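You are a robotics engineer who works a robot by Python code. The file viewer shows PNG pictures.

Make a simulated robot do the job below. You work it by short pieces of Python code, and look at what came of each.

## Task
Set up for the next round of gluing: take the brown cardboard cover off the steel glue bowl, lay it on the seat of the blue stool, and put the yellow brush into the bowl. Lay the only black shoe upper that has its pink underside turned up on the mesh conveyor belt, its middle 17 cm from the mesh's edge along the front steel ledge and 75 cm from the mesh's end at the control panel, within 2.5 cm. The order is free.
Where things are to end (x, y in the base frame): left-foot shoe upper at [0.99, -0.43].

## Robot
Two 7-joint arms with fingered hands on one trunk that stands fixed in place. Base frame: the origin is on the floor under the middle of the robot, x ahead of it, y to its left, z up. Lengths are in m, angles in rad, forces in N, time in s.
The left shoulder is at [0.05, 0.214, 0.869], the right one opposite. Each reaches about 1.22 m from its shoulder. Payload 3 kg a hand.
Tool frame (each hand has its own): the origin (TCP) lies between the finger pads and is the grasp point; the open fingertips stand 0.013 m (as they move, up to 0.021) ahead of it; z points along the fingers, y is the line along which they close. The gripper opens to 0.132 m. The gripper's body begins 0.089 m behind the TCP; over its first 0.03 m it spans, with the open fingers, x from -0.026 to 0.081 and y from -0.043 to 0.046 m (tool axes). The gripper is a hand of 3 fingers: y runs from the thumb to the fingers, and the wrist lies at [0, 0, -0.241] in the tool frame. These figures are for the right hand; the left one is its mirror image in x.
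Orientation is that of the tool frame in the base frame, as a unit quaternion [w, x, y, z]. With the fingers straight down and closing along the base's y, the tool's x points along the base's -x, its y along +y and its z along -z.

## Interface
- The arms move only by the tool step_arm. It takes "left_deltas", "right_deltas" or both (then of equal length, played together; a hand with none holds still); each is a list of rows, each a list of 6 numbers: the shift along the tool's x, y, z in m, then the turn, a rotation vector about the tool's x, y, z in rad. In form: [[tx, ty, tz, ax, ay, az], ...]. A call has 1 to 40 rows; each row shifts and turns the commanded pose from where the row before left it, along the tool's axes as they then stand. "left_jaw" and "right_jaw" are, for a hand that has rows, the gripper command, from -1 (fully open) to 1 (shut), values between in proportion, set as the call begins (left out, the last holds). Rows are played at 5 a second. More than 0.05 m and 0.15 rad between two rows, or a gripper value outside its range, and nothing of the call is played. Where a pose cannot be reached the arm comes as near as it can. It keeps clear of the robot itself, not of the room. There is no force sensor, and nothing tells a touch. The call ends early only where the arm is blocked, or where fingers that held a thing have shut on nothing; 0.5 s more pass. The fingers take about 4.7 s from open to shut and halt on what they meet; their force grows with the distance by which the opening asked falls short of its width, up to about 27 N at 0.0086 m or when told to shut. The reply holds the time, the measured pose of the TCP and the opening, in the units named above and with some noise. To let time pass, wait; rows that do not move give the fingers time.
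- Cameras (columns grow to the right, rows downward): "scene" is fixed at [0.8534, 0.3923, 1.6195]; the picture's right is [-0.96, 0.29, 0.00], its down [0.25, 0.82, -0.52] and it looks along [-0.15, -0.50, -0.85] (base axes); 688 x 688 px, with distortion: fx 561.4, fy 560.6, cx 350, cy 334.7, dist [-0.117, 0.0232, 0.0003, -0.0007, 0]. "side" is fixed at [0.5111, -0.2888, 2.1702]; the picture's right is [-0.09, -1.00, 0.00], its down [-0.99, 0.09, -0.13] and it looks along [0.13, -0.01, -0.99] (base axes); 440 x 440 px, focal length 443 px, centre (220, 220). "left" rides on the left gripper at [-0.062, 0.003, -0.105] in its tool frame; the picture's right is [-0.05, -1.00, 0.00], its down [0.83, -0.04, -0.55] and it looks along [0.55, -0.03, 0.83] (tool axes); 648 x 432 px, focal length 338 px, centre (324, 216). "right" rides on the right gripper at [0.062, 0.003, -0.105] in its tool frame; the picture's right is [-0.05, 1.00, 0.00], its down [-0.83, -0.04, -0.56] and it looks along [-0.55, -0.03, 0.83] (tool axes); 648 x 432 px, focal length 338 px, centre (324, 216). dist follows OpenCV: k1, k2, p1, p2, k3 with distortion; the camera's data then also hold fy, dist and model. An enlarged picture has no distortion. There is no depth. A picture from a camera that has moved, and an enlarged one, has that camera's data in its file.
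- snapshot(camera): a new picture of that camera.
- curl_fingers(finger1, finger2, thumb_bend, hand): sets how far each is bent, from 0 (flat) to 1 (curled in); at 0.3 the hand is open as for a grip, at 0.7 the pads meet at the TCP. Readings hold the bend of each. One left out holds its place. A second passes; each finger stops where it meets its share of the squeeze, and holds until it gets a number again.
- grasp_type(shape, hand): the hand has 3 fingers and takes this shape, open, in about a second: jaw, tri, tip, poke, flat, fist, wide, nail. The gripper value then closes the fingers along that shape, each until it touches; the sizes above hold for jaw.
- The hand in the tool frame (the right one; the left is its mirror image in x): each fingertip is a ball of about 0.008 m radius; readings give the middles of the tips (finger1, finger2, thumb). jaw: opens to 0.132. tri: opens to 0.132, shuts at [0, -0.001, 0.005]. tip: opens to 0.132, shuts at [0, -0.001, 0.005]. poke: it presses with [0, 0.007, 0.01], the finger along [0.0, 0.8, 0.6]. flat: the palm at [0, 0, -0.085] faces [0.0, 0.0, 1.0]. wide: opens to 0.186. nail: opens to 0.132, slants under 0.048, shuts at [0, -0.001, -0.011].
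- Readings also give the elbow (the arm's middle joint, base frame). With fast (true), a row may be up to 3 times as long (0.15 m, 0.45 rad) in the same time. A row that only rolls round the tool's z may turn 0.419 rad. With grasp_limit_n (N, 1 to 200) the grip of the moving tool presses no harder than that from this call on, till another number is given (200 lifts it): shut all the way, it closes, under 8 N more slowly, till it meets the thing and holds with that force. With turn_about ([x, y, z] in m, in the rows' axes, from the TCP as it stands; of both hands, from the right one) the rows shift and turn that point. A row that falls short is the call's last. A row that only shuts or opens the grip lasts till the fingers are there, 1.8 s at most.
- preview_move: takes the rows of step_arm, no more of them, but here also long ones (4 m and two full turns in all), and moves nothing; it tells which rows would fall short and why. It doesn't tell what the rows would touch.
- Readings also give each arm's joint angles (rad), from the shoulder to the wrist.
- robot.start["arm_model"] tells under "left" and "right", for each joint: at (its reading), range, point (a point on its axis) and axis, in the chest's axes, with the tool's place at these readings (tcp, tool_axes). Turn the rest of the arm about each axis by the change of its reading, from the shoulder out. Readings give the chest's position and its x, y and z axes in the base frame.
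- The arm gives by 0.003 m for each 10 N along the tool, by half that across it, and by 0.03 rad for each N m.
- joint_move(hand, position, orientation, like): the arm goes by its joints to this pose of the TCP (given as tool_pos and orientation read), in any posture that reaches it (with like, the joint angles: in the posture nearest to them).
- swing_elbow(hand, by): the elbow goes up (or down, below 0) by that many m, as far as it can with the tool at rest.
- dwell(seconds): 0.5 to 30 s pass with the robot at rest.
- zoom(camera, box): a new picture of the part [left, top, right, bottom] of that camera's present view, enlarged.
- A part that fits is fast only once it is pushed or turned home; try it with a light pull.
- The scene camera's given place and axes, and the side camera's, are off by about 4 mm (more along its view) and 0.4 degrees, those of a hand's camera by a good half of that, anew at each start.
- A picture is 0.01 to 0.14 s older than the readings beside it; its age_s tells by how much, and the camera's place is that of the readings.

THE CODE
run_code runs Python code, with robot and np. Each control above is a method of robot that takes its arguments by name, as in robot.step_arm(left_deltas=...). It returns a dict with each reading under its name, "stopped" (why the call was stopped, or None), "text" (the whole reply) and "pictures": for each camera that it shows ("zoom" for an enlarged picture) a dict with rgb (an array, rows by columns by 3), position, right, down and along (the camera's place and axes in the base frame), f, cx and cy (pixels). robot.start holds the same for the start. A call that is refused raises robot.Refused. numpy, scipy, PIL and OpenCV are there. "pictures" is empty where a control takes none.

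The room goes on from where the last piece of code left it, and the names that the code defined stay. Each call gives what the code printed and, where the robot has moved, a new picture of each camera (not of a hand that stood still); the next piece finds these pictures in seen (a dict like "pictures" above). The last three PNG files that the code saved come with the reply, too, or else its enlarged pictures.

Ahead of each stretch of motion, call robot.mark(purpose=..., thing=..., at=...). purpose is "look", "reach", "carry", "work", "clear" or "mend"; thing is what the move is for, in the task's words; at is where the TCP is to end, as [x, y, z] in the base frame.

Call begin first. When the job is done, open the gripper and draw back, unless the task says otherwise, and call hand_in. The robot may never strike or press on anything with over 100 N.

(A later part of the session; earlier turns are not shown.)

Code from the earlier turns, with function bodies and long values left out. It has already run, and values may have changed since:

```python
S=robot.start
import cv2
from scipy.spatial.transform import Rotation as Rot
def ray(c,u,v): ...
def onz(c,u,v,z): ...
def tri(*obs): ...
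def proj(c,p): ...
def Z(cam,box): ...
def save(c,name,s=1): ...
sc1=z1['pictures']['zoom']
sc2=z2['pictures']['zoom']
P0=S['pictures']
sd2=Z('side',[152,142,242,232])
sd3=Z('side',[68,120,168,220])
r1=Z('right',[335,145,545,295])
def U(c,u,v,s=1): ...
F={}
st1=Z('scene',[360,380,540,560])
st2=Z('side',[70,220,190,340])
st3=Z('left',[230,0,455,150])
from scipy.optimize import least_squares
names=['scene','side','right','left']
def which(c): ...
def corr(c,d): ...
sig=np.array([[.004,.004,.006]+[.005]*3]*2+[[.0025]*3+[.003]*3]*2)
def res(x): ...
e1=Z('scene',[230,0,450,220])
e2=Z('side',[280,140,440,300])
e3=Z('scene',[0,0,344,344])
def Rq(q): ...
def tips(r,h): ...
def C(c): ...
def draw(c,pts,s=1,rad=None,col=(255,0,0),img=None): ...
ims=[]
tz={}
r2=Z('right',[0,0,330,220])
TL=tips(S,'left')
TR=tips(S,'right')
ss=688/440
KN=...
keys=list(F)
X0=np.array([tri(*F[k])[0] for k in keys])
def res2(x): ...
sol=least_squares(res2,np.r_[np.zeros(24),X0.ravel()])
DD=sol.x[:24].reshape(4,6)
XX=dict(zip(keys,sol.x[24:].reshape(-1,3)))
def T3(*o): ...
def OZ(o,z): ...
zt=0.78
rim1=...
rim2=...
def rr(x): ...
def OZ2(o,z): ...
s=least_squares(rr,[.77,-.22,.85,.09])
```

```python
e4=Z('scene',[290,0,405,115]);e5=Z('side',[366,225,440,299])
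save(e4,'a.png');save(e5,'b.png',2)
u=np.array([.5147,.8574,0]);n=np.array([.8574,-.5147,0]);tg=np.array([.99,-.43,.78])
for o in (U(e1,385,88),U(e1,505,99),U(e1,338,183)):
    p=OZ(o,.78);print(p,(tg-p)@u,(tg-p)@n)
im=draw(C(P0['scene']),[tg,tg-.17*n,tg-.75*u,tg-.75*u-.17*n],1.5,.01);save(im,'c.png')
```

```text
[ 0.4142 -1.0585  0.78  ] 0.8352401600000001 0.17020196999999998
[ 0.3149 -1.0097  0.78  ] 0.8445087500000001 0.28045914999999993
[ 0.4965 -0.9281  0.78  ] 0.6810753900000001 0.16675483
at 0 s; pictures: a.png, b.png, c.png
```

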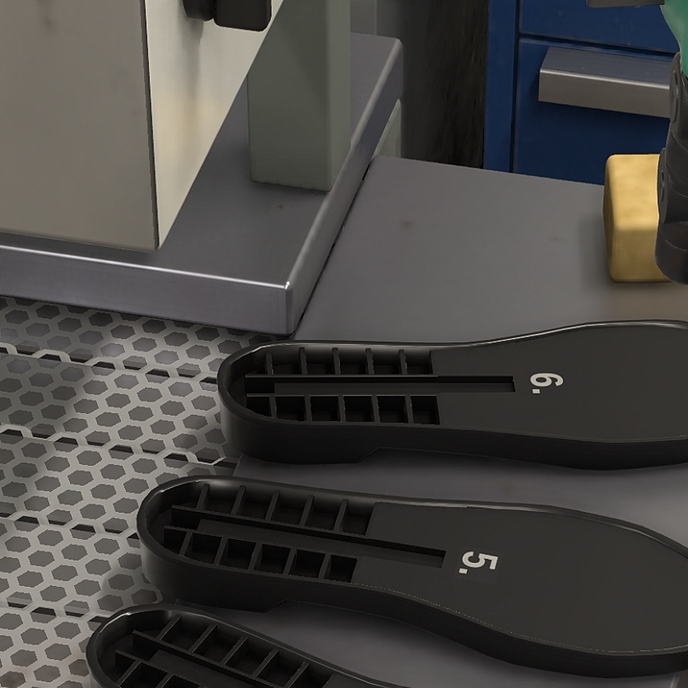

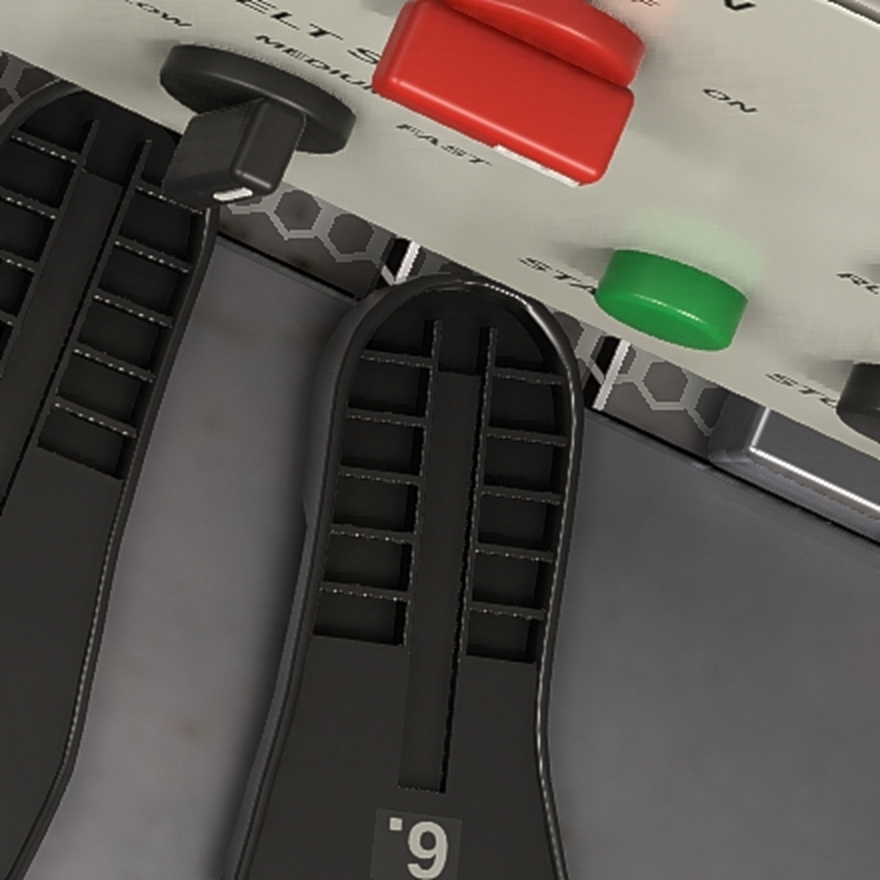

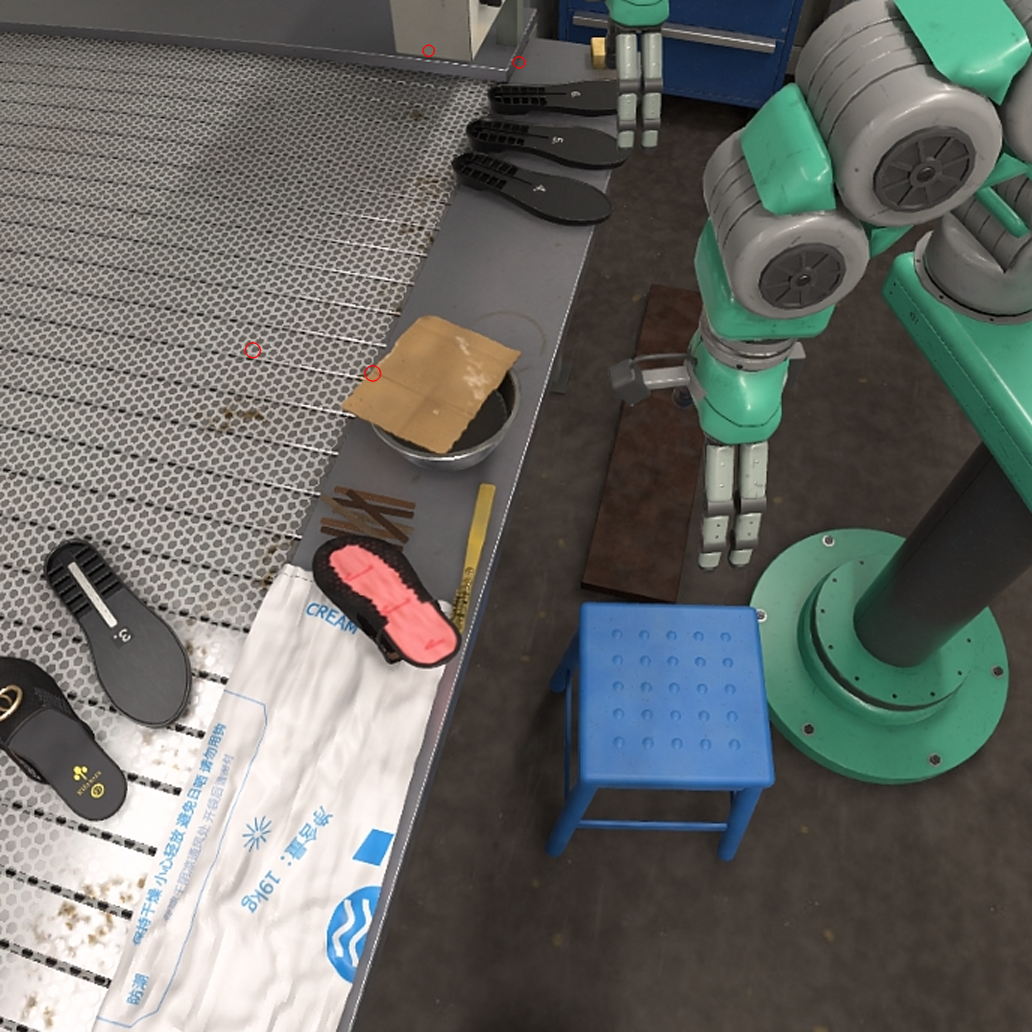

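```python
def rect(c,o,ex,ey,half=.12,px=.0003,grid=.02):
    N=int(2*half/px);a=(np.arange(N)-N/2)*px
    Pp=np.array(o)+a[None,:,None]*np.array(ex)-a[:,None,None]*np.array(ey)
    uv=proj(c,Pp).astype(np.float32)
    im=cv2.remap(c['rgb'],uv[0],uv[1],cv2.INTER_CUBIC)
    ov=im.copy()
    k=int(half/grid+1e-6)
    for i in range(-k,k+1):
        t=int(round(N/2+i*grid/px));col=(255,0,0) if i==0 else (0,255,255)
        cv2.line(ov,(t,0),(t,N),col,1);cv2.line(ov,(0,t),(N,t),col,1)
    out=cv2.addWeighted(im,.65,ov,.35,0)
    for i in range(-k,k+1):
        t=int(round(N/2+i*grid/px))
        cv2.putText(out,str(int(round(i*grid*1000))),(t+2,12),0,.4,(0,255,0),1);cv2.putText(out,str(int(round(-i*grid*1000))),(2,t-2),0,.4,(0,255,0),1)
    return out,im
ang=np.radians(42.5);cx_=np.array([np.cos(ang),np.sin(ang),0]);cy_=np.array([-np.sin(ang),np.cos(ang),0])
oc=np.array([.779,-.245,.855])
for c,nm in((sd2,'a'),(sc1,'b'),(r1,'c')):
    save(rect(C(c),oc,cx_,cy_)[0],nm+'.png')
```

```text
at 0 s; pictures: a.png, b.png, c.png
```

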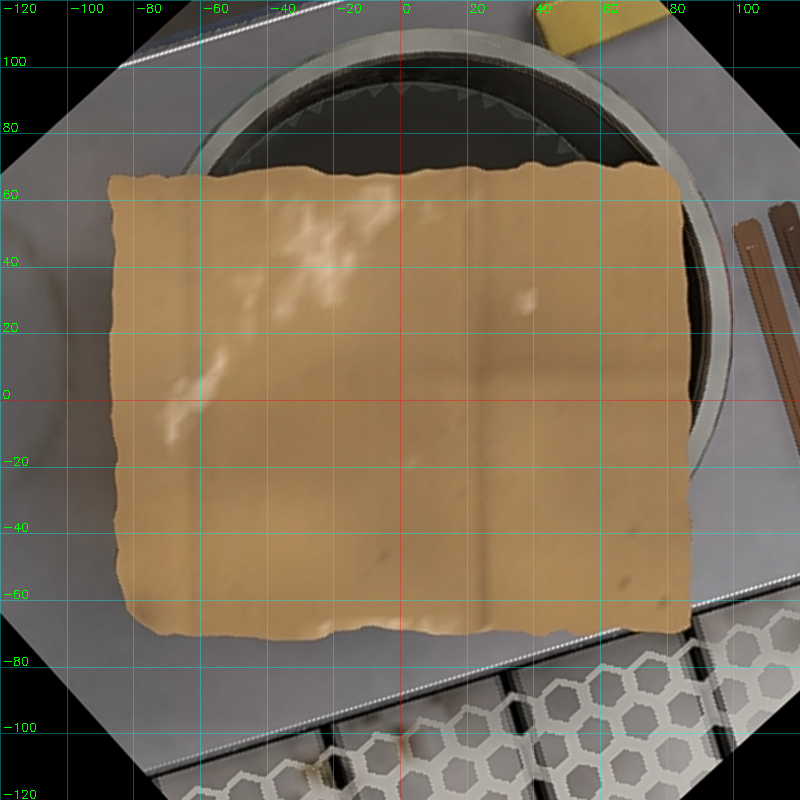

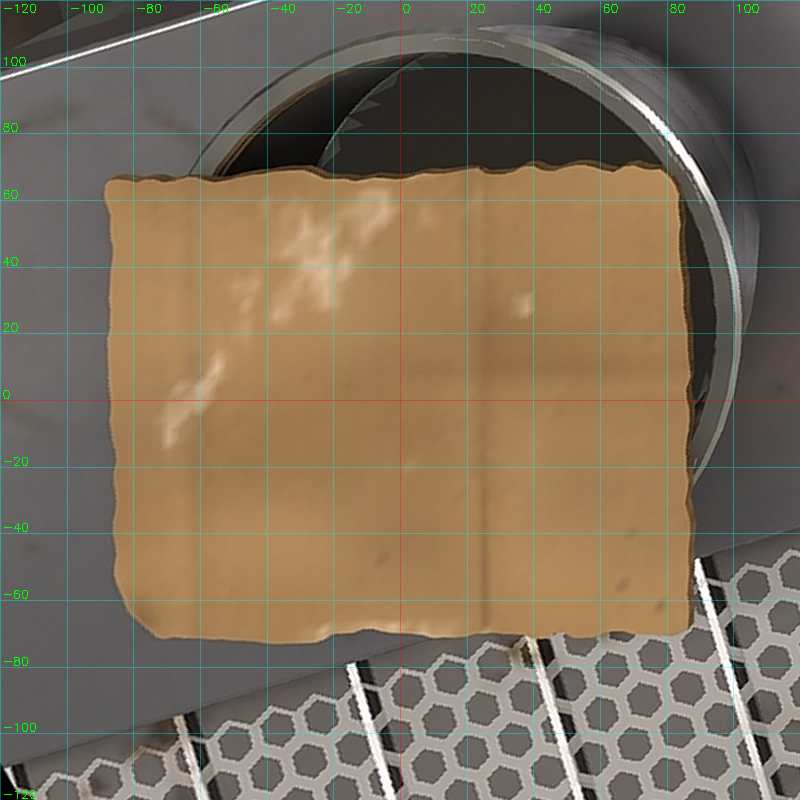

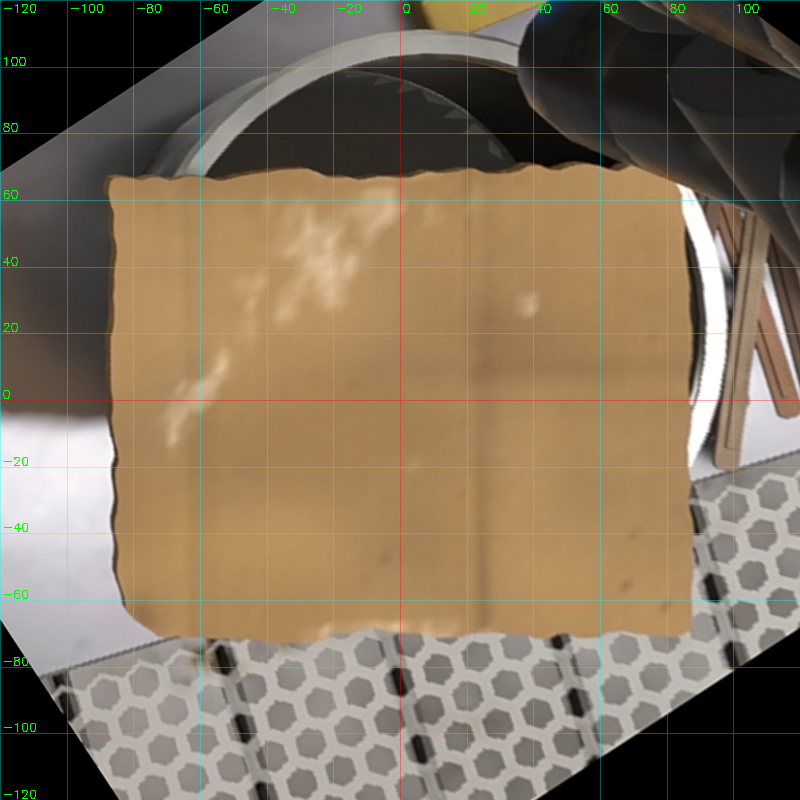

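```python
from scipy.spatial.transform import Slerp
from scipy.interpolate import BPoly
def Rdown(yang):
    y=np.array([np.cos(yang),np.sin(yang),0]);z=np.array([0,0,-1.]);return np.c_[np.cross(y,z),y,z]
CMD={h:(np.array(S[h+'_tool_pos']),Rdown(np.arctan2(.981,.1941))) for h in('left','right')}
def rows_of(start,poses):
    p,R=start;rows=[]
    for q,Q in poses:
        rows.append([float(a) for a in np.r_[R.T@(q-p),Rot.from_matrix(R.T@Q).as_rotvec()]]);p,R=q,Q
    return rows
def path(start,ctrl,Rend=None,v=.04,w=.13,rspan=(0,1),nmin=3):
    # Bezier through the control points, eased in and out
    p,R=start;Rend=R if Rend is None else Rend
    cp=np.array([p]+[np.array(c,float) for c in ctrl]);t=np.linspace(0,1,600)
    pts=BPoly(cp[:,None,:],[0,1])(t)
    d=np.r_[0,np.cumsum(np.linalg.norm(np.diff(pts,axis=0),axis=1))];s=d/d[-1] if d[-1]>1e-6 else t
    rv=Rot.from_matrix(R.T@Rend).as_rotvec();a=np.clip((s-rspan[0])/(rspan[1]-rspan[0]),0,1)
    if rspan!=(0,1): a=.5*a+.5*(3*a*a-2*a**3)
    cost=np.r_[0,np.cumsum(np.maximum(np.diff(d)/v,np.diff(a)*np.linalg.norm(rv)/w)+1e-9)]
    N=nmin
    while True:
        k=np.arange(N)+.5;pr=np.minimum(1,np.minimum(k/2.5,(N-k)/3.5))
        if pr.sum()>=cost[-1]:break
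        N+=1
    cs=np.cumsum(pr)/pr.sum()*cost[-1]
    return [(np.array([np.interp(c,cost,pts[:,i]) for i in range(3)]),R@Rot.from_rotvec(rv*np.interp(c,cost,a)).as_matrix()) for c in cs]
def show(r,h):
    p,R=CMD[h]
    print('stopped',r['stopped'],'t',r['time_s'],'pos',r[h+'_tool_pos'],'err',(np.array(r[h+'_tool_pos'])-p).round(4),'rot err',Rot.from_matrix(Rq(r[h+'_orientation'])@R.T).as_rotvec().round(3))
    print(' width',r[h+'_gripper_width'],r[h+'_shape'],'tips',r[h+'_fingertips'],'q',r[h+'_joint angles'],'elbow',r[h+'_elbow'])
def go(h,poses,jaw=None,**kw):
    global LAST
    a={h+'_deltas':rows_of(CMD[h],poses)}
    if jaw is not None:a[h+'_jaw']=float(jaw)
    r=robot.step_arm(**a,**kw);CMD[h]=poses[-1];LAST=r;show(r,h)
    if r['stopped']:print(r['text'])
    return r
def prev(h,poses):
    r=robot.preview_move(**{h+'_deltas':rows_of(CMD[h],poses)});print(r['text']);return r
Rc=Rdown(np.radians(43.3-90));pc=np.array([.779,-.2452,.854])
A1=path(CMD['left'],[[.70,-.08,1.06],pc+[0,0,.17],pc+[0,0,.045]],Rc,w=.145)
print(len(A1));prev('left',A1)
Rs=Rdown(np.radians(-18.7))
prev('left',[A1[len(A1)//2],A1[-1],(pc,Rc),(pc+[0,0,.08],Rc),(np.array([.55,.06,.9]),Rs),(np.array([.544,.074,.48]),Rs)])
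```

```text
19
left hand would fall short: row 9, 10, 11, 12, 13, 14, 15 (row 9: joint 6 at its end (1 is at the shoulder); short by 0.01 m and 0.052 rad; no clear posture reaches the last pose from here; it does with the tool turned by [-0.192, -0.175, 0.0] rad about the base axes)
left fingertips at the last pose, as now bent (base frame): [[0.821, -0.307, 0.894], [0.839, -0.291, 0.894], [0.728, -0.19, 0.895]]
left hand would fall short: row 1, 2, 3, 4, 5 (row 1: joint 6 at its end (1 is at the shoulder); short by 0.031 m and 0.157 rad; another posture of the arm reaches the last pose)
left fingertips at the last pose, as now bent (base frame): [[0.61, 0.039, 0.475], [0.618, 0.062, 0.475], [0.473, 0.099, 0.476]]
at 0 s; pictures: scene, side
```

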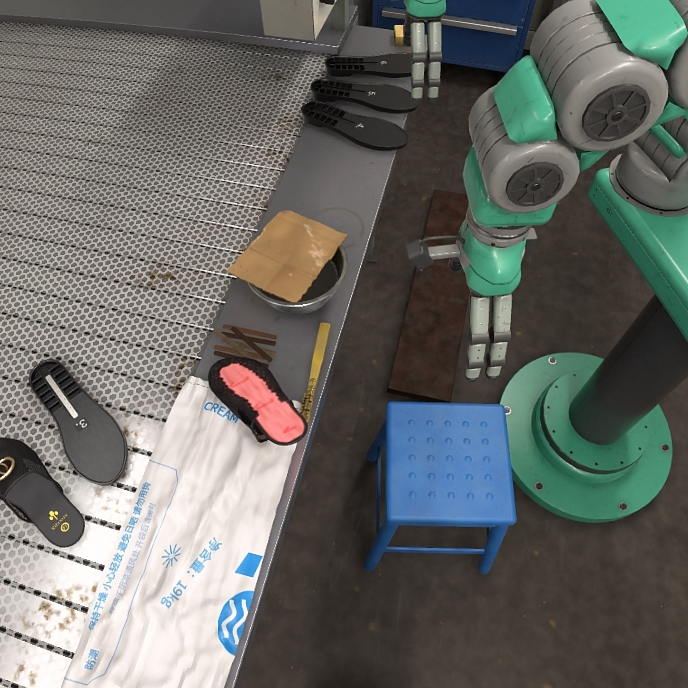

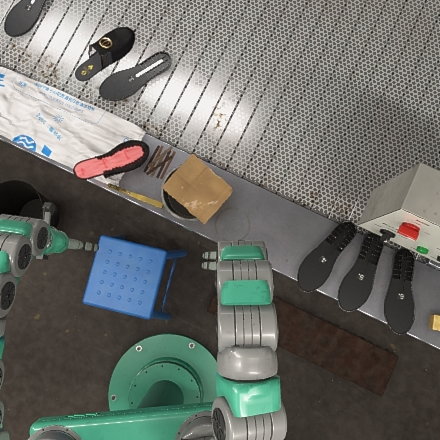

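```python
SH={'left':np.array([.05,.214,.869]),'right':np.array([.05,-.214,.869])}
def lean(R,d,a):
    d=np.array([d[0],d[1],0.]);d/=np.linalg.norm(d)
    return Rot.from_rotvec(np.cross([0,0,-1.],d)*a).as_matrix()@R
def pv(h,poses):
    r=robot.preview_move(**{h+'_deltas':rows_of(CMD[h],poses)});return r['text'].split('\n')[0]
r=robot.preview_move(right_deltas=rows_of(CMD['right'],[(pc,Rdown(np.radians(133.3)))]));print(r)
for nm,h,p,ya in (('cover','right',pc,133.3),('cover up','right',pc+[0,0,.08],133.3),('cover','right',pc,-46.7),('cover up','right',pc+[0,0,.08],-46.7),('stool','right',[.544,.074,.48],-18),
    ('brush','right',[.765,-.088,.795],-24),('brush','left',[.765,-.088,.795],-24),('shoe','left',[.89,.01,.84],20),('shoe','right',[.89,.01,.84],20),('tg','right',[.99,-.43,.84],20),('tg','left',[.99,-.43,.84],20)):
    for a in (0,10,20,30,40,50,60,70):
        t=pv(h,[(np.array(p),lean(Rdown(np.radians(ya)),np.array(p)-SH[h],np.radians(a)))])
        if 'short' not in t or a==0: print(nm,h,ya,a,t)
        if 'short' not in t:break
```

```text
{'stopped': None, 'text': 'every row is in reach\nright fingertips at the last pose, as now bent (base frame): [[0.719, -0.199, 0.849], [0.736, -0.183, 0.849], [0.83, -0.299, 0.85]]', 'every row is in reach': '', 'right fingertips at the last pose, as now bent (base frame)': [[0.719, -0.199, 0.849], [0.736, -0.183, 0.849], [0.83, -0.299, 0.85]], 'pictures': {}}
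cover right 133.3 0 every row is in reach
cover up right 133.3 0 every row is in reach
cover right -46.7 0 every row is in reach
cover up right -46.7 0 every row is in reach
stool right -18 0 every row is in reach
brush right -24 0 every row is in reach
brush left -24 0 every row is in reach
shoe left 20 0 left hand would fall short: row 1 (row 1: joint 6 at its end (1 is at the shoulder); short by 0.098 m and 0.279 rad; no clear posture reaches the last pose from here; it does with the tool turned by [0.087, -0.244, 0.0] rad about the base axes)
shoe left 20 20 every row is in reach
shoe right 20 0 right hand would fall short: row 1 (row 1: joint 6 at its end (1 is at the shoulder); short by 0.102 m and 0.192 rad; no clear posture reaches the last pose from here; it does with the tool turned by [0.087, -0.244, 0.0] rad about the base axes)
shoe right 20 20 every row is in reach
tg right 20 0 right hand would fall short: row 1 (row 1: joint 6 at its end (1 is at the shoulder); short by 0.225 m and 0.419 rad; no clear posture reaches the last pose from here)
tg right 20 40 every row is in reach
tg left 20 0 left hand would fall short: row 1 (row 1: joint 6 at its end (1 is at the shoulder); short by 0.455 m and 0.698 rad; no clear posture reaches the last pose from here)
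at 0 s; pictures: scene, side
```

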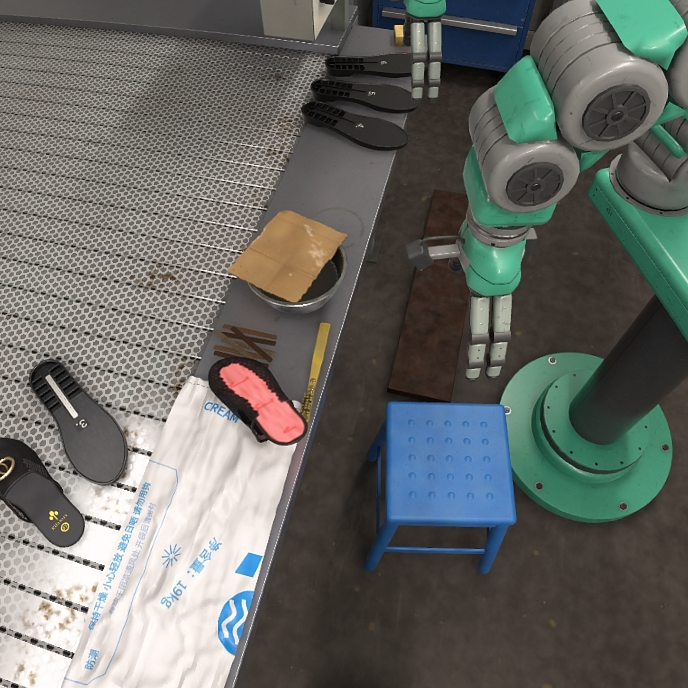

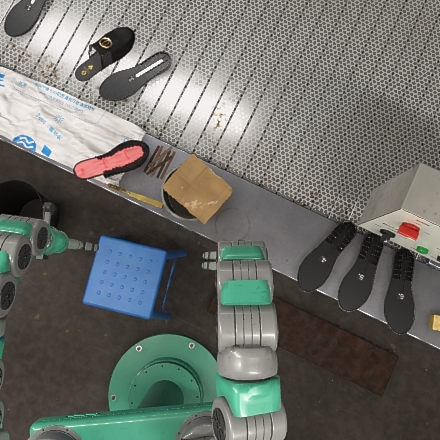

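```python
M=np.array([XX[k] for k in('heelmark','heelmark2','midmark','midmark2','toemark','toemark2')]);m0=M.mean(0)
nn=np.linalg.svd(M-m0)[2][2];nn*=np.sign(nn[2]);print(m0,nn,(M-m0)@nn)
def onpl(o,p0,nn):
    a,d=ray(C(o[0]),o[1],o[2]);return a+d*((p0-a)@nn)/(d@nn)
heel=onpl(U(sd3,48,462,2),m0,nn);toe=onpl(U(sd3,716,250,2),m0,nn);print(heel,toe,np.linalg.norm(heel-toe))
sx=(toe-heel)/np.linalg.norm(toe-heel);sy=np.cross(nn,sx);sm=(heel+toe)/2;print(sm,sx,sy)
sc3=Z('scene',[200,342,315,457])
save(np.hstack([rect(C(sd3),sm,sx,sy,.14,.00035)[0][200:620],rect(C(sc3),sm,sx,sy,.14,.00035)[0][130:550]]),'a.png')
save(sc3,'b.png',1.4)
ab=np.radians(63);bx=np.array([np.cos(ab),np.sin(ab),0]);by=np.array([-np.sin(ab),np.cos(ab),0]);ob=np.array([.787,-.048,.789])
save(np.vstack([rect(C(sd3),ob,bx,by,.12,.0002)[0][350:850],rect(C(sc2),ob,bx,by,.12,.0002)[0][350:850]]),'c.png')
```

```text
[0.88144145 0.02795081 0.86382942] [-1.88588820e-05 -4.16464655e-01  9.09151907e-01] [ 0.00066539 -0.00060987 -0.00024794  0.00014957 -0.00017354  0.00021639]
[0.85008742 0.11148692 0.90209502] [ 0.93232764 -0.10067326  0.80491031] 0.2474272950097155
[0.89120753 0.00540683 0.85350267] [ 0.33238137 -0.85746475 -0.39278089] [0.94314507 0.30217775 0.13844126]
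at 0 s; pictures: a.png, b.png, c.png
```

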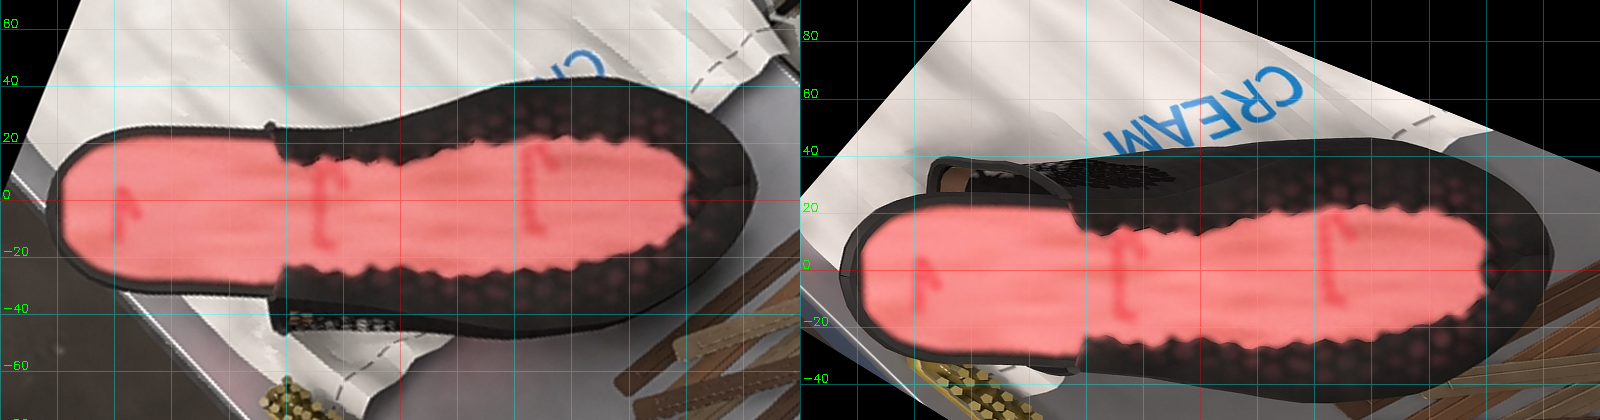

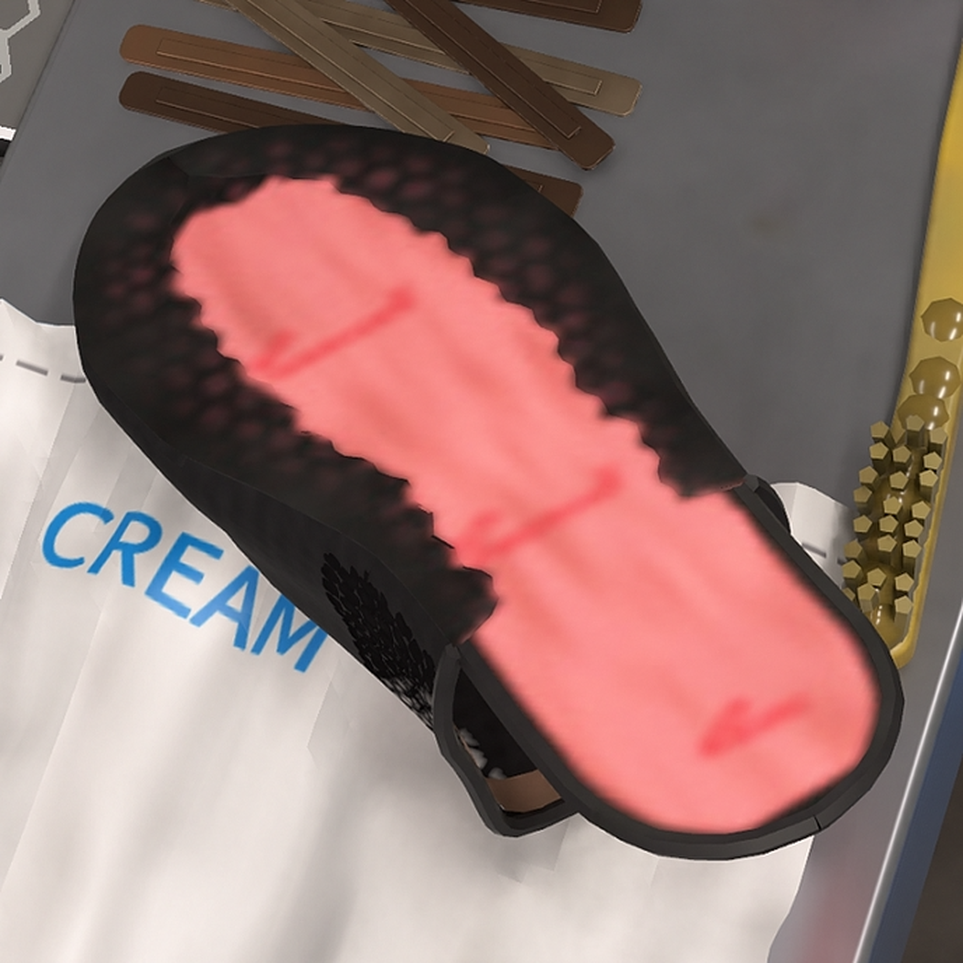

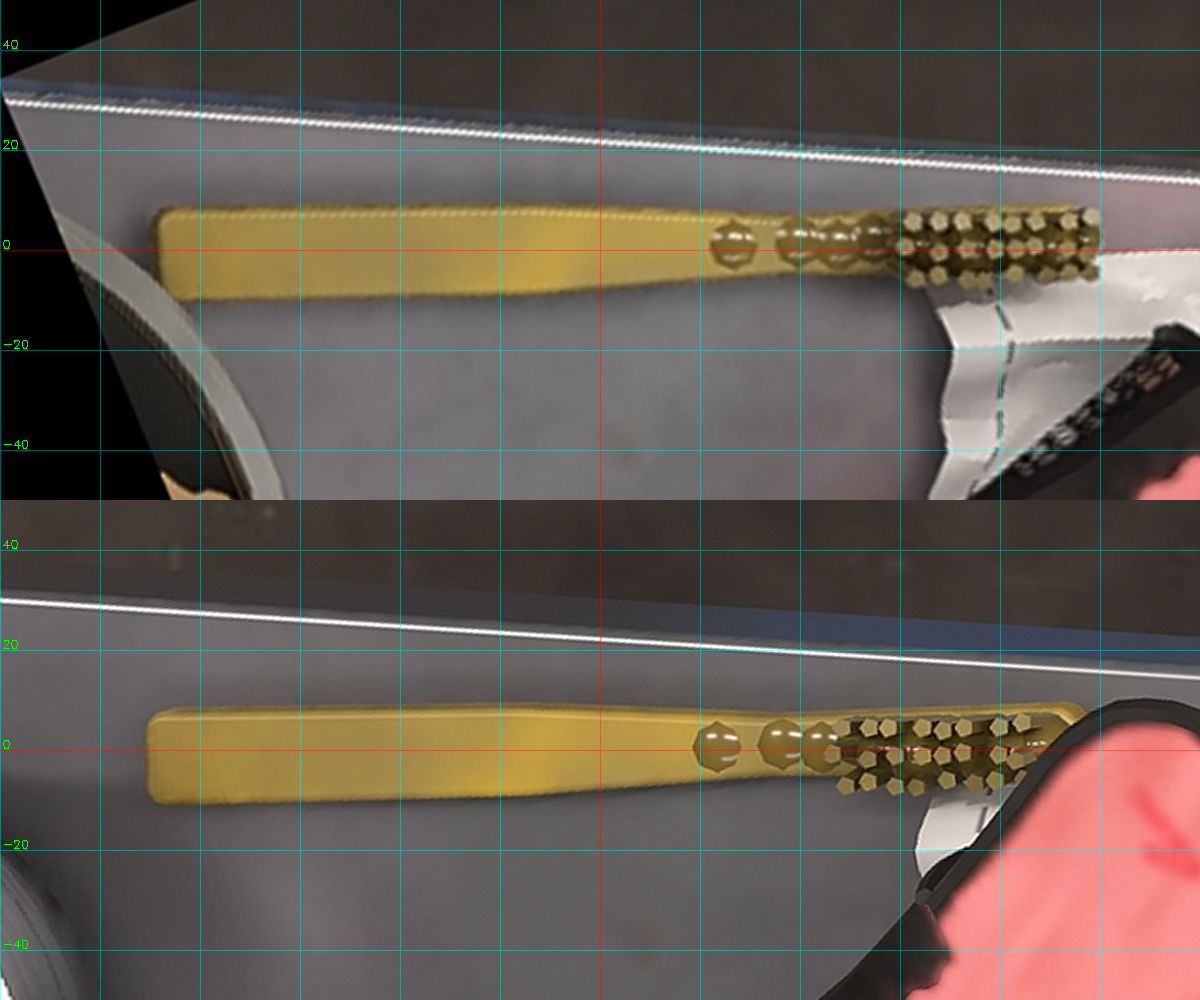

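```python
import time
hd=np.array([sx[0],sx[1],0]);hd/=np.linalg.norm(hd);hy=np.cross([0,0,1.],hd);print(hd,hy)
pg=sm+.01*sx-.005*sy-.012*nn;print(pg)
def Rshoe(al,be,flip=False):
    # al: lean toward the toe (+) ; be: far side up
    R=Rdown(np.arctan2(hy[1],hy[0])+(np.pi if flip else 0));R=lean(R,hd,np.radians(al))
    ax=np.cross(R[:,2],hy);return Rot.from_rotvec(ax*np.radians(be)).as_matrix()@R
def Rz(a):return Rot.from_rotvec([0,0,np.radians(a)]).as_matrix()
t0=time.time()
for al in (-35,-25,-15,0,15,25,35):
    for be in (10,14,18,22,26,30):
        t=pv('right',[(np.array([.8,-.2,.95]),Rshoe(al,be)),(pg,Rshoe(al,be))])
        if 'short' not in t:break
    R=Rshoe(al,be);print(al,be,t[:60],'lean',np.degrees(np.arccos(-R[2,2])).round(1),np.degrees(np.arctan2(R[1,2],R[0,2])).round(1))
for p in ([.99,-.43,.84],[.99,-.43,.87],[.98,-.428,.84],[.98,-.428,.87]):
    for a in range(28,50,2):
        t=pv('right',[(np.array(p),lean(Rdown(np.radians(20)),np.array(p)-SH['right'],np.radians(a)))])
        if 'short' not in t:break
    print(p,a)
print(time.time()-t0)
```

```text
[ 0.36142863 -0.93239978  0.        ] [ 0.93239978  0.36142863 -0.        ]
[8.89815841e-01 3.18871276e-04 8.37972828e-01]
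-35 18 every row is in reach lean 38.8 81.7
-25 18 every row is in reach lean 30.5 73.6
-15 18 every row is in reach lean 23.3 59.7
0 14 every row is in reach lean 14.0 21.2
15 18 every row is in reach lean 23.3 -17.4
25 30 right hand would fall short: row 2 (row 2: the arm would mee lean 38.3 -15.0
35 30 right hand would fall short: row 2 (row 2: the arm would mee lean 44.8 -23.6
[0.99, -0.43, 0.84] 32
[0.99, -0.43, 0.87] 34
[0.98, -0.428, 0.84] 30
[0.98, -0.428, 0.87] 32
17.262605905532837
at 0 s; pictures: scene, side
```

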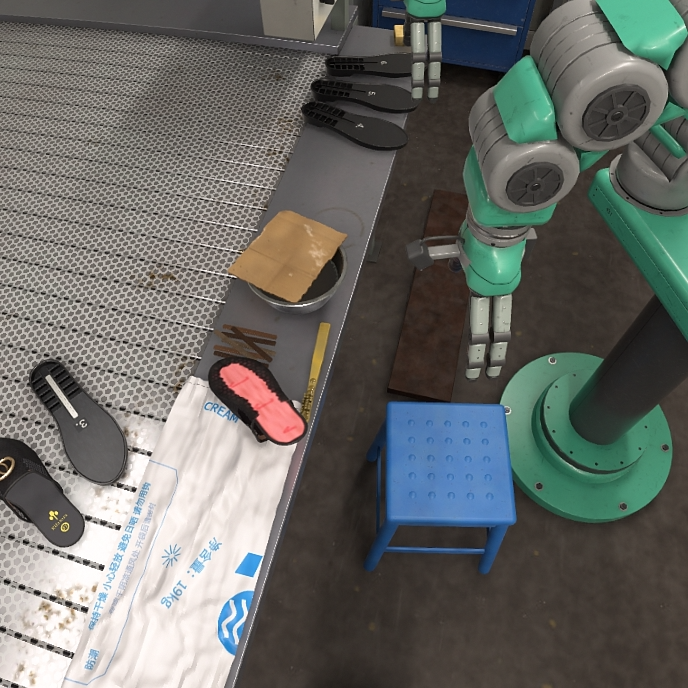

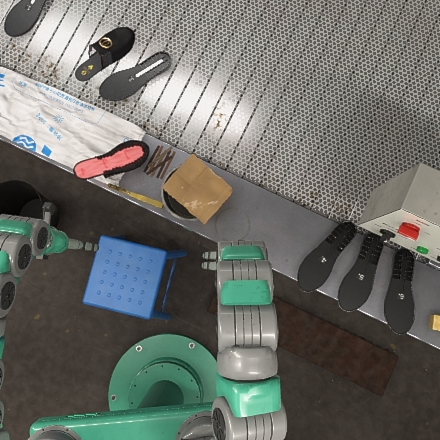

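```python
pm=np.array([.95,-.38,.78])
cs=[]
for cam,w in(('scene',150),('side',90)):
    uv=proj(P0[cam],pm);cs.append(Z(cam,[int(uv[0]-w/2),int(uv[1]-w/2),int(uv[0]-w/2)+w,int(uv[1]-w/2)+w]))
for z in np.arange(.768,.794,.002):
    g=[rect(C(c),[pm[0],pm[1],z],[1,0,0],[0,1,0],.08,.0005)[1].mean(2) for c in cs]
    g=[a-cv2.GaussianBlur(a,(0,0),15) for a in g]
    print(round(z,3),np.corrcoef(g[0].ravel(),g[1].ravel())[0,1].round(2),end='; ')
print()
pg=sm+.005*sx-.0055*sy-.018*nn;Rg=Rshoe(-30,19);print(pg,Rg.round(3))
pre=pg-.06*Rg[:,2]
A1=path(CMD['right'],[[.68,-.26,1.07],pg-.16*Rg[:,2],pre],Rg)
print(len(A1),pv('right',A1+[(pg,Rg)]))
yaw=-13-np.degrees(np.arctan2(Rg[1,2],Rg[0,2]));print(yaw)
Rt=Rz(yaw)@Rg;pt=np.array([.988,-.43,pg[2]])
for Rm,hh in((Rt,.13),(lean(Rt,[1,-.2],np.radians(6)),.13)):
    B=path((pg,Rg),[pg+[-.02,-.02,.17],[.93,-.40,1.04],pt+[0,0,.02]],Rm,rspan=(.05,.8))
    print(len(B),pv('right',A1[3::3]+[(pg,Rg)]+B))
print(np.array([b[0] for b in B]).round(3))
```

```text
0.768 0.08; 0.77 0.21; 0.772 0.27; 0.774 0.22; 0.776 0.01; 0.778 -0.07; 0.78 -0.08; 0.782 -0.04; 0.784 -0.05; 0.786 -0.03; 0.788 0.01; 0.79 0.03; 0.792 0.02; 0.794 -0.0; 
[0.88768247 0.00695389 0.8344126 ] [[-0.313  0.94   0.133]
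 [ 0.807  0.19   0.558]
 [ 0.5    0.282 -0.819]]
17 every row is in reach
-89.63451467202916
20 every row is in reach
20 every row is in reach
[[ 0.887  0.006  0.842]
 [ 0.885 -0.001  0.864]
 [ 0.884 -0.02   0.896]
 [ 0.885 -0.047  0.923]
 [ 0.888 -0.075  0.941]
 [ 0.891 -0.102  0.954]
 [ 0.895 -0.128  0.963]
 [ 0.899 -0.155  0.97 ]
 [ 0.903 -0.181  0.975]
 [ 0.909 -0.208  0.978]
 [ 0.914 -0.235  0.979]
 [ 0.921 -0.264  0.977]
 [ 0.928 -0.295  0.972]
 [ 0.938 -0.33   0.963]
 [ 0.949 -0.363  0.948]
 [ 0.961 -0.392  0.926]
 [ 0.973 -0.414  0.898]
 [ 0.981 -0.425  0.875]
 [ 0.986 -0.429  0.86 ]
 [ 0.988 -0.43   0.854]]
at 0 s; pictures: scene, side, 092_zoom.png, 093_zoom.png
```

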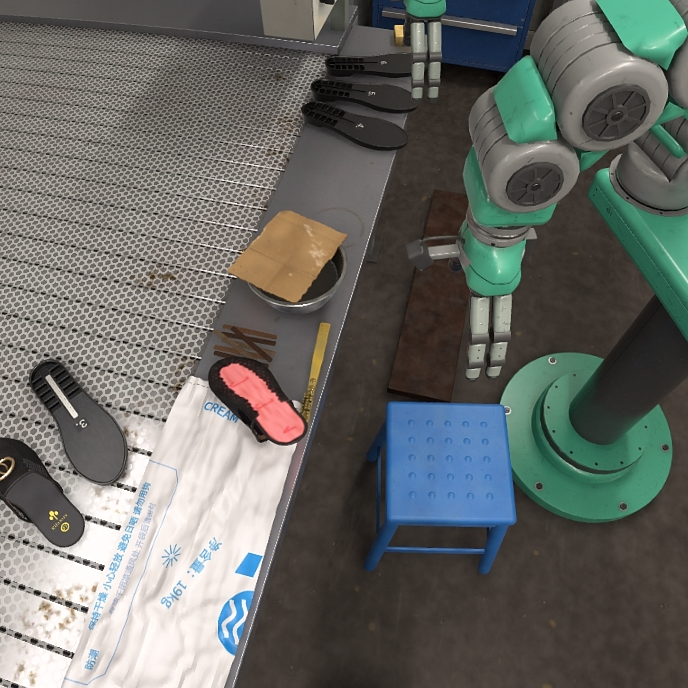

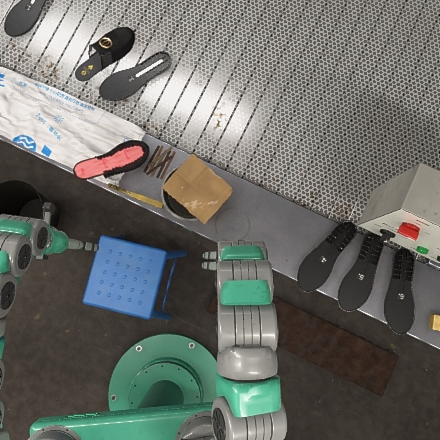

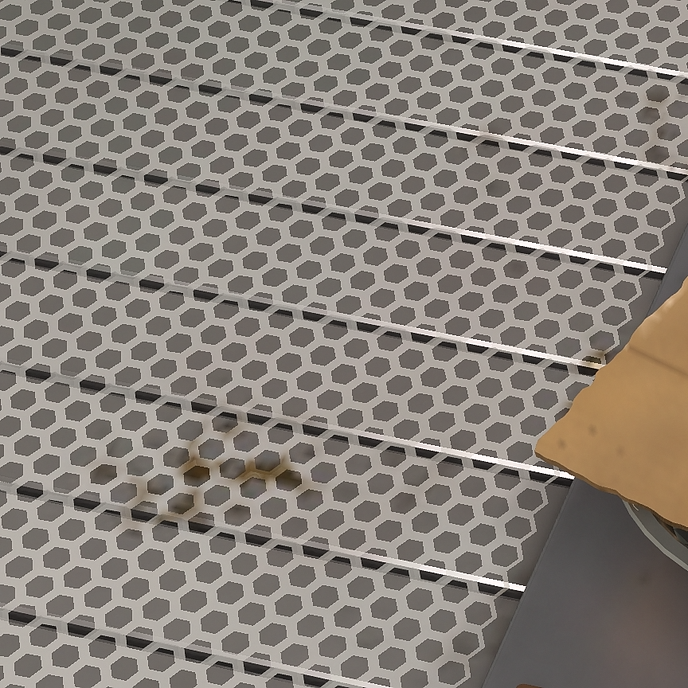

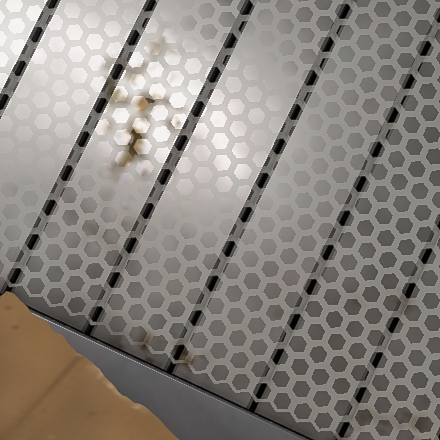

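```python
for a,b in(((196,471),(147,104)),((288,479),(130,157)),((105,471),(158,47))):print(T3(U(cs[0],*a),U(cs[1],*b)))
A1=path(CMD['right'],[[.68,-.26,1.07],pg-.16*Rg[:,2],pre],Rg)
L1=path(CMD['left'],[[.65,.25,1.075],[.605,.41,1.075]],Rz(32)@CMD['left'][1],nmin=len(A1))
rl,rr_=rows_of(CMD['left'],L1),rows_of(CMD['right'],A1)
t=robot.preview_move(left_deltas=rl,right_deltas=rr_)['text'];print(t)
if 'short' not in t:
    robot.mark(purpose='reach',thing='black shoe upper with its pink underside up',at=pg.round(4).tolist())
    r=robot.step_arm(left_deltas=rl,right_deltas=rr_,right_jaw=-.65)
    CMD['left']=L1[-1];CMD['right']=A1[-1];LAST=r;show(r,'left');show(r,'right')
```

```text
(array([ 1.0332, -0.3378,  0.7704]), [0.0002, 0.0002])
(array([ 0.9969, -0.323 ,  0.7699]), [0.0006, 0.0006])
(array([ 1.0711, -0.3486,  0.7713]), [0.0005, 0.0005])
every row is in reach
left fingertips at the last pose, as now bent (base frame): [[0.59, 0.484, 1.07], [0.567, 0.475, 1.07], [0.631, 0.34, 1.071]]
right fingertips at the last pose, as now bent (base frame): [[0.946, 0.0, 0.907], [0.953, -0.019, 0.895], [0.809, -0.038, 0.859]]
stopped None t 3.9 pos [0.6049, 0.4104, 1.0754] err [-0.0001  0.0004  0.0004] rot err [-0.003 -0.005 -0.001]
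 width 0.1317 jaw tips [[-0.0119, 0.0739, 0.0055], [0.0117, 0.0743, 0.0056], [-0.0003, -0.0752, 0.0039]] q [0.133, 0.169, 0.138, 0.246, -0.239, 0.541, 1.651] elbow [0.3666, 0.3424, 1.4071]
stopped None t 3.9 pos [0.8778, -0.0279, 0.8819] err [-0.0019 -0.0013 -0.0016] rot err [0.    0.003 0.003]
 width 0.1065 jaw tips [[0.0115, 0.0618, 0.0054], [-0.0118, 0.0619, 0.005], [-0.0005, -0.0639, 0.0043]] q [-0.105, 0.463, 0.075, 0.019, 0.571, 0.517, -0.304] elbow [0.5917, -0.2071, 1.1423]
at 4 s; pictures: scene, right, left, side
```

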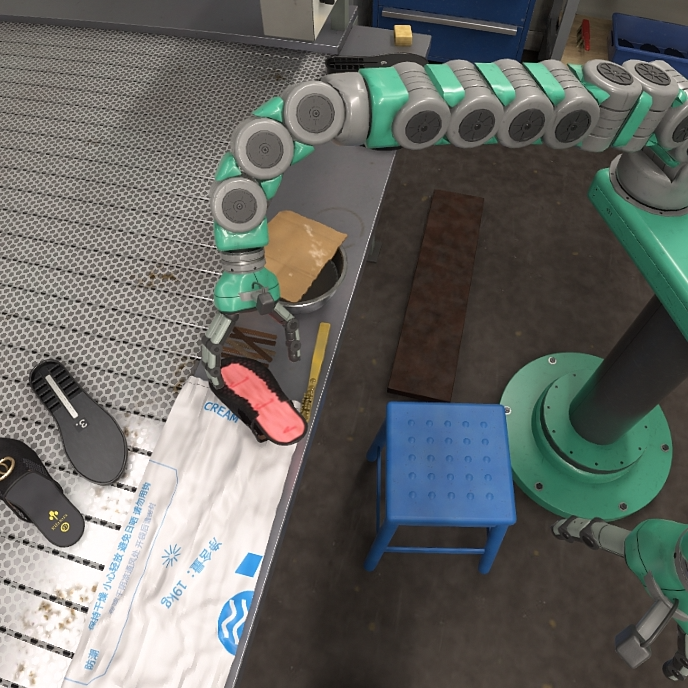

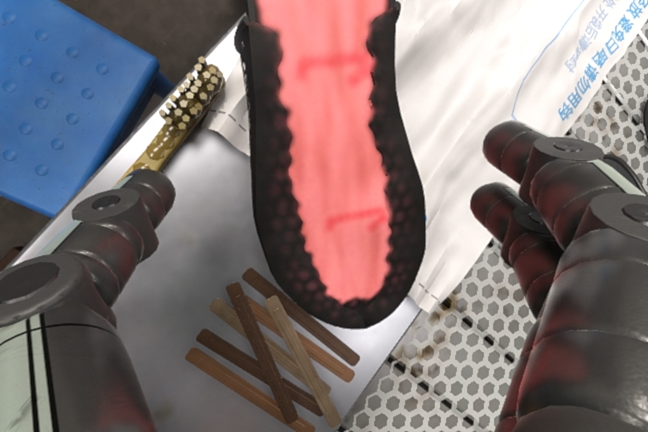

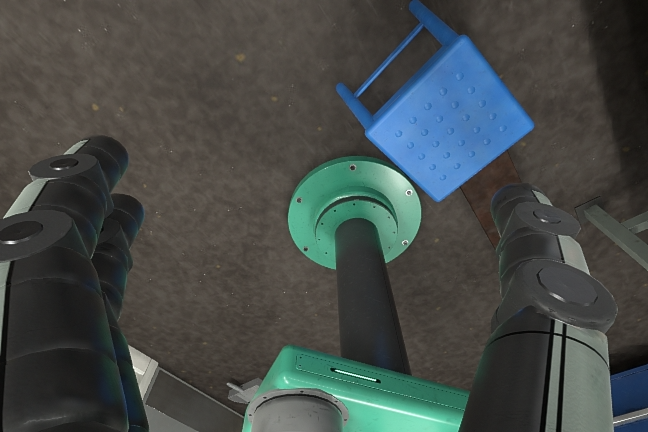

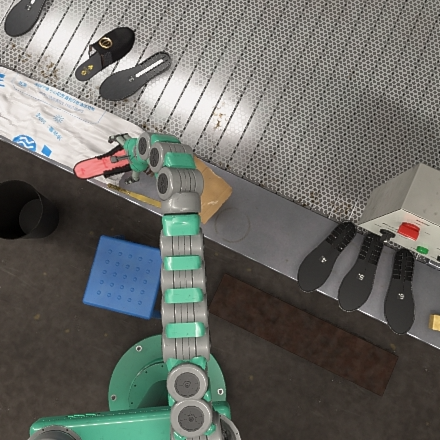

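```python
def Ch(c):
    # the start's correction of the right hand camera, carried with the camera
    B0=np.c_[P0['right']['right'],P0['right']['down'],P0['right']['along']];B=np.c_[c['right'],c['down'],c['along']]
    T=B@B0.T;return corr(c,np.r_[T@DD[2,:3],T@DD[2,3:]])
h1=seen['right']
pts=[XX[k] for k in('midmark','midmark2','toemark','toemark2','strap1','strap_or','strap_dk','brushdrop','s04','s00')]
im=draw(h1,pts,2);im=draw(Ch(h1),pts,2,None,(0,255,0),im)
im=draw(Ch(h1),[pg+Rg@np.array(a) for a in([.012,.043,.005],[-.012,.046,.005],[0,-.044,.004])],2,.008,(0,255,255),im)
save(im,'a.png')
save(Z('scene',[185,250,335,400]),'b.png')
```

```text
at 4 s; pictures: a.png, b.png
```

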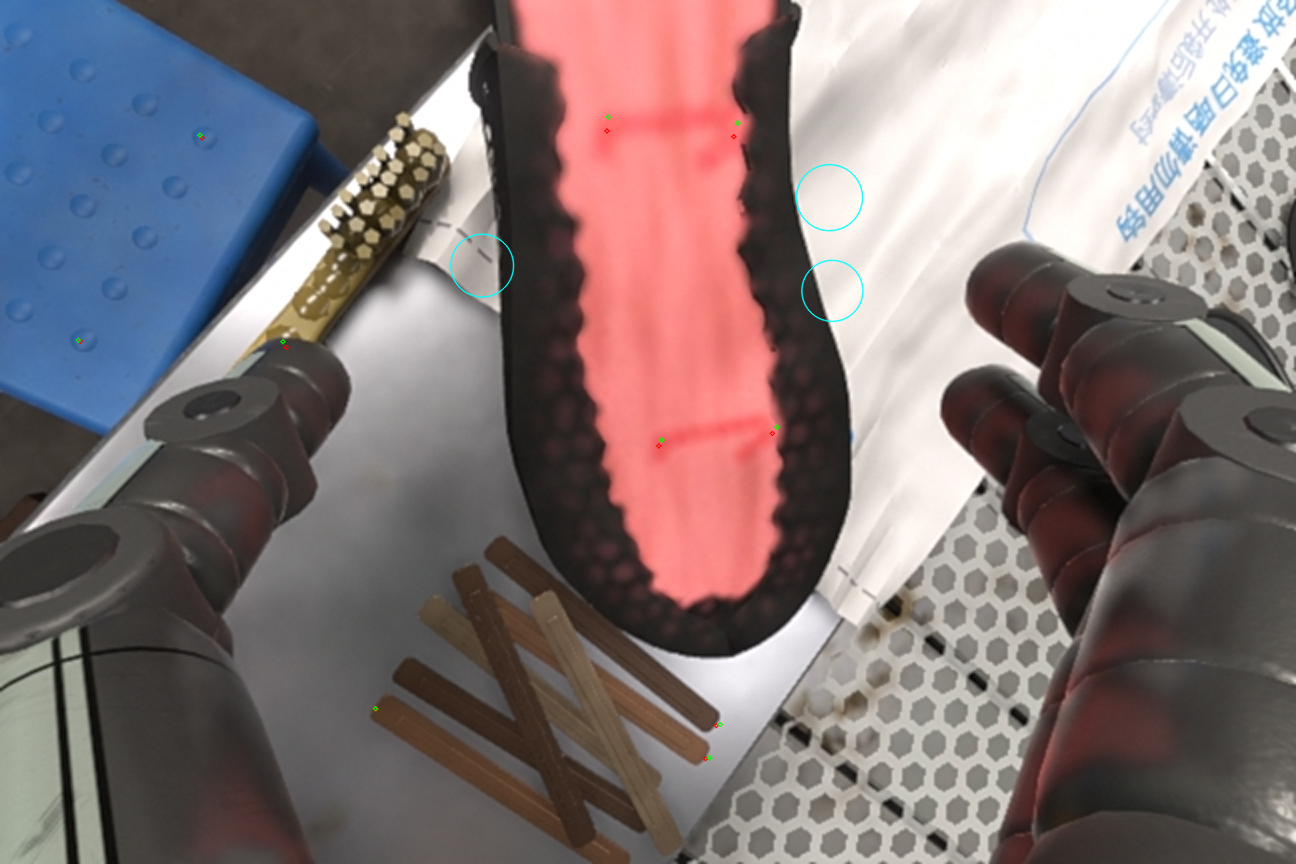

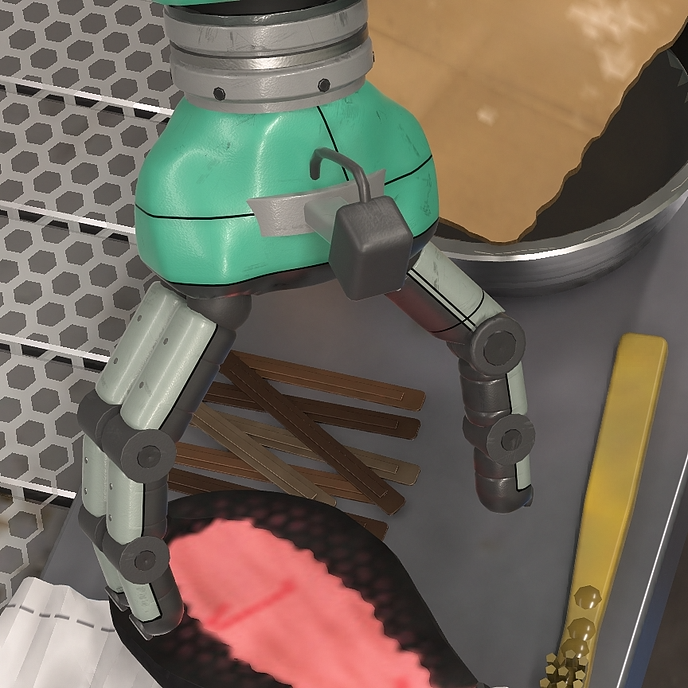

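```python
pg2=pg+np.array([.001,0,.002])
r=go('right',path(CMD['right'],[pg2],v=.02),jaw=-.43)
r=go('right',[CMD['right']],jaw=1,grasp_limit_n=15)
save(Z('scene',[185,310,335,460]),'b.png')
```

```text
stopped None t 5.6 pos [0.8872, 0.0071, 0.8365] err [-0.0015  0.0001  0.0001] rot err [-0.    -0.001  0.001]
 width 0.0936 jaw tips [[0.0112, 0.0545, 0.0058], [-0.0121, 0.0539, 0.0051], [0.0, -0.0554, 0.004]] q [-0.12, 0.499, 0.056, -0.003, 0.583, 0.501, -0.271] elbow [0.6029, -0.1818, 1.0988]
stopped None t 7.4 pos [0.8871, 0.007, 0.8365] err [-0.0016  0.      0.0001] rot err [-0.001 -0.003  0.   ]
 width 0.0716 jaw tips [[0.0117, 0.0399, 0.0049], [-0.012, 0.0438, 0.0056], [-0.0003, -0.0473, 0.0039]] q [-0.12, 0.497, 0.056, -0.002, 0.583, 0.499, -0.272] elbow [0.6017, -0.1843, 1.0951]
at 7 s; pictures: scene, right, side, b.png
```

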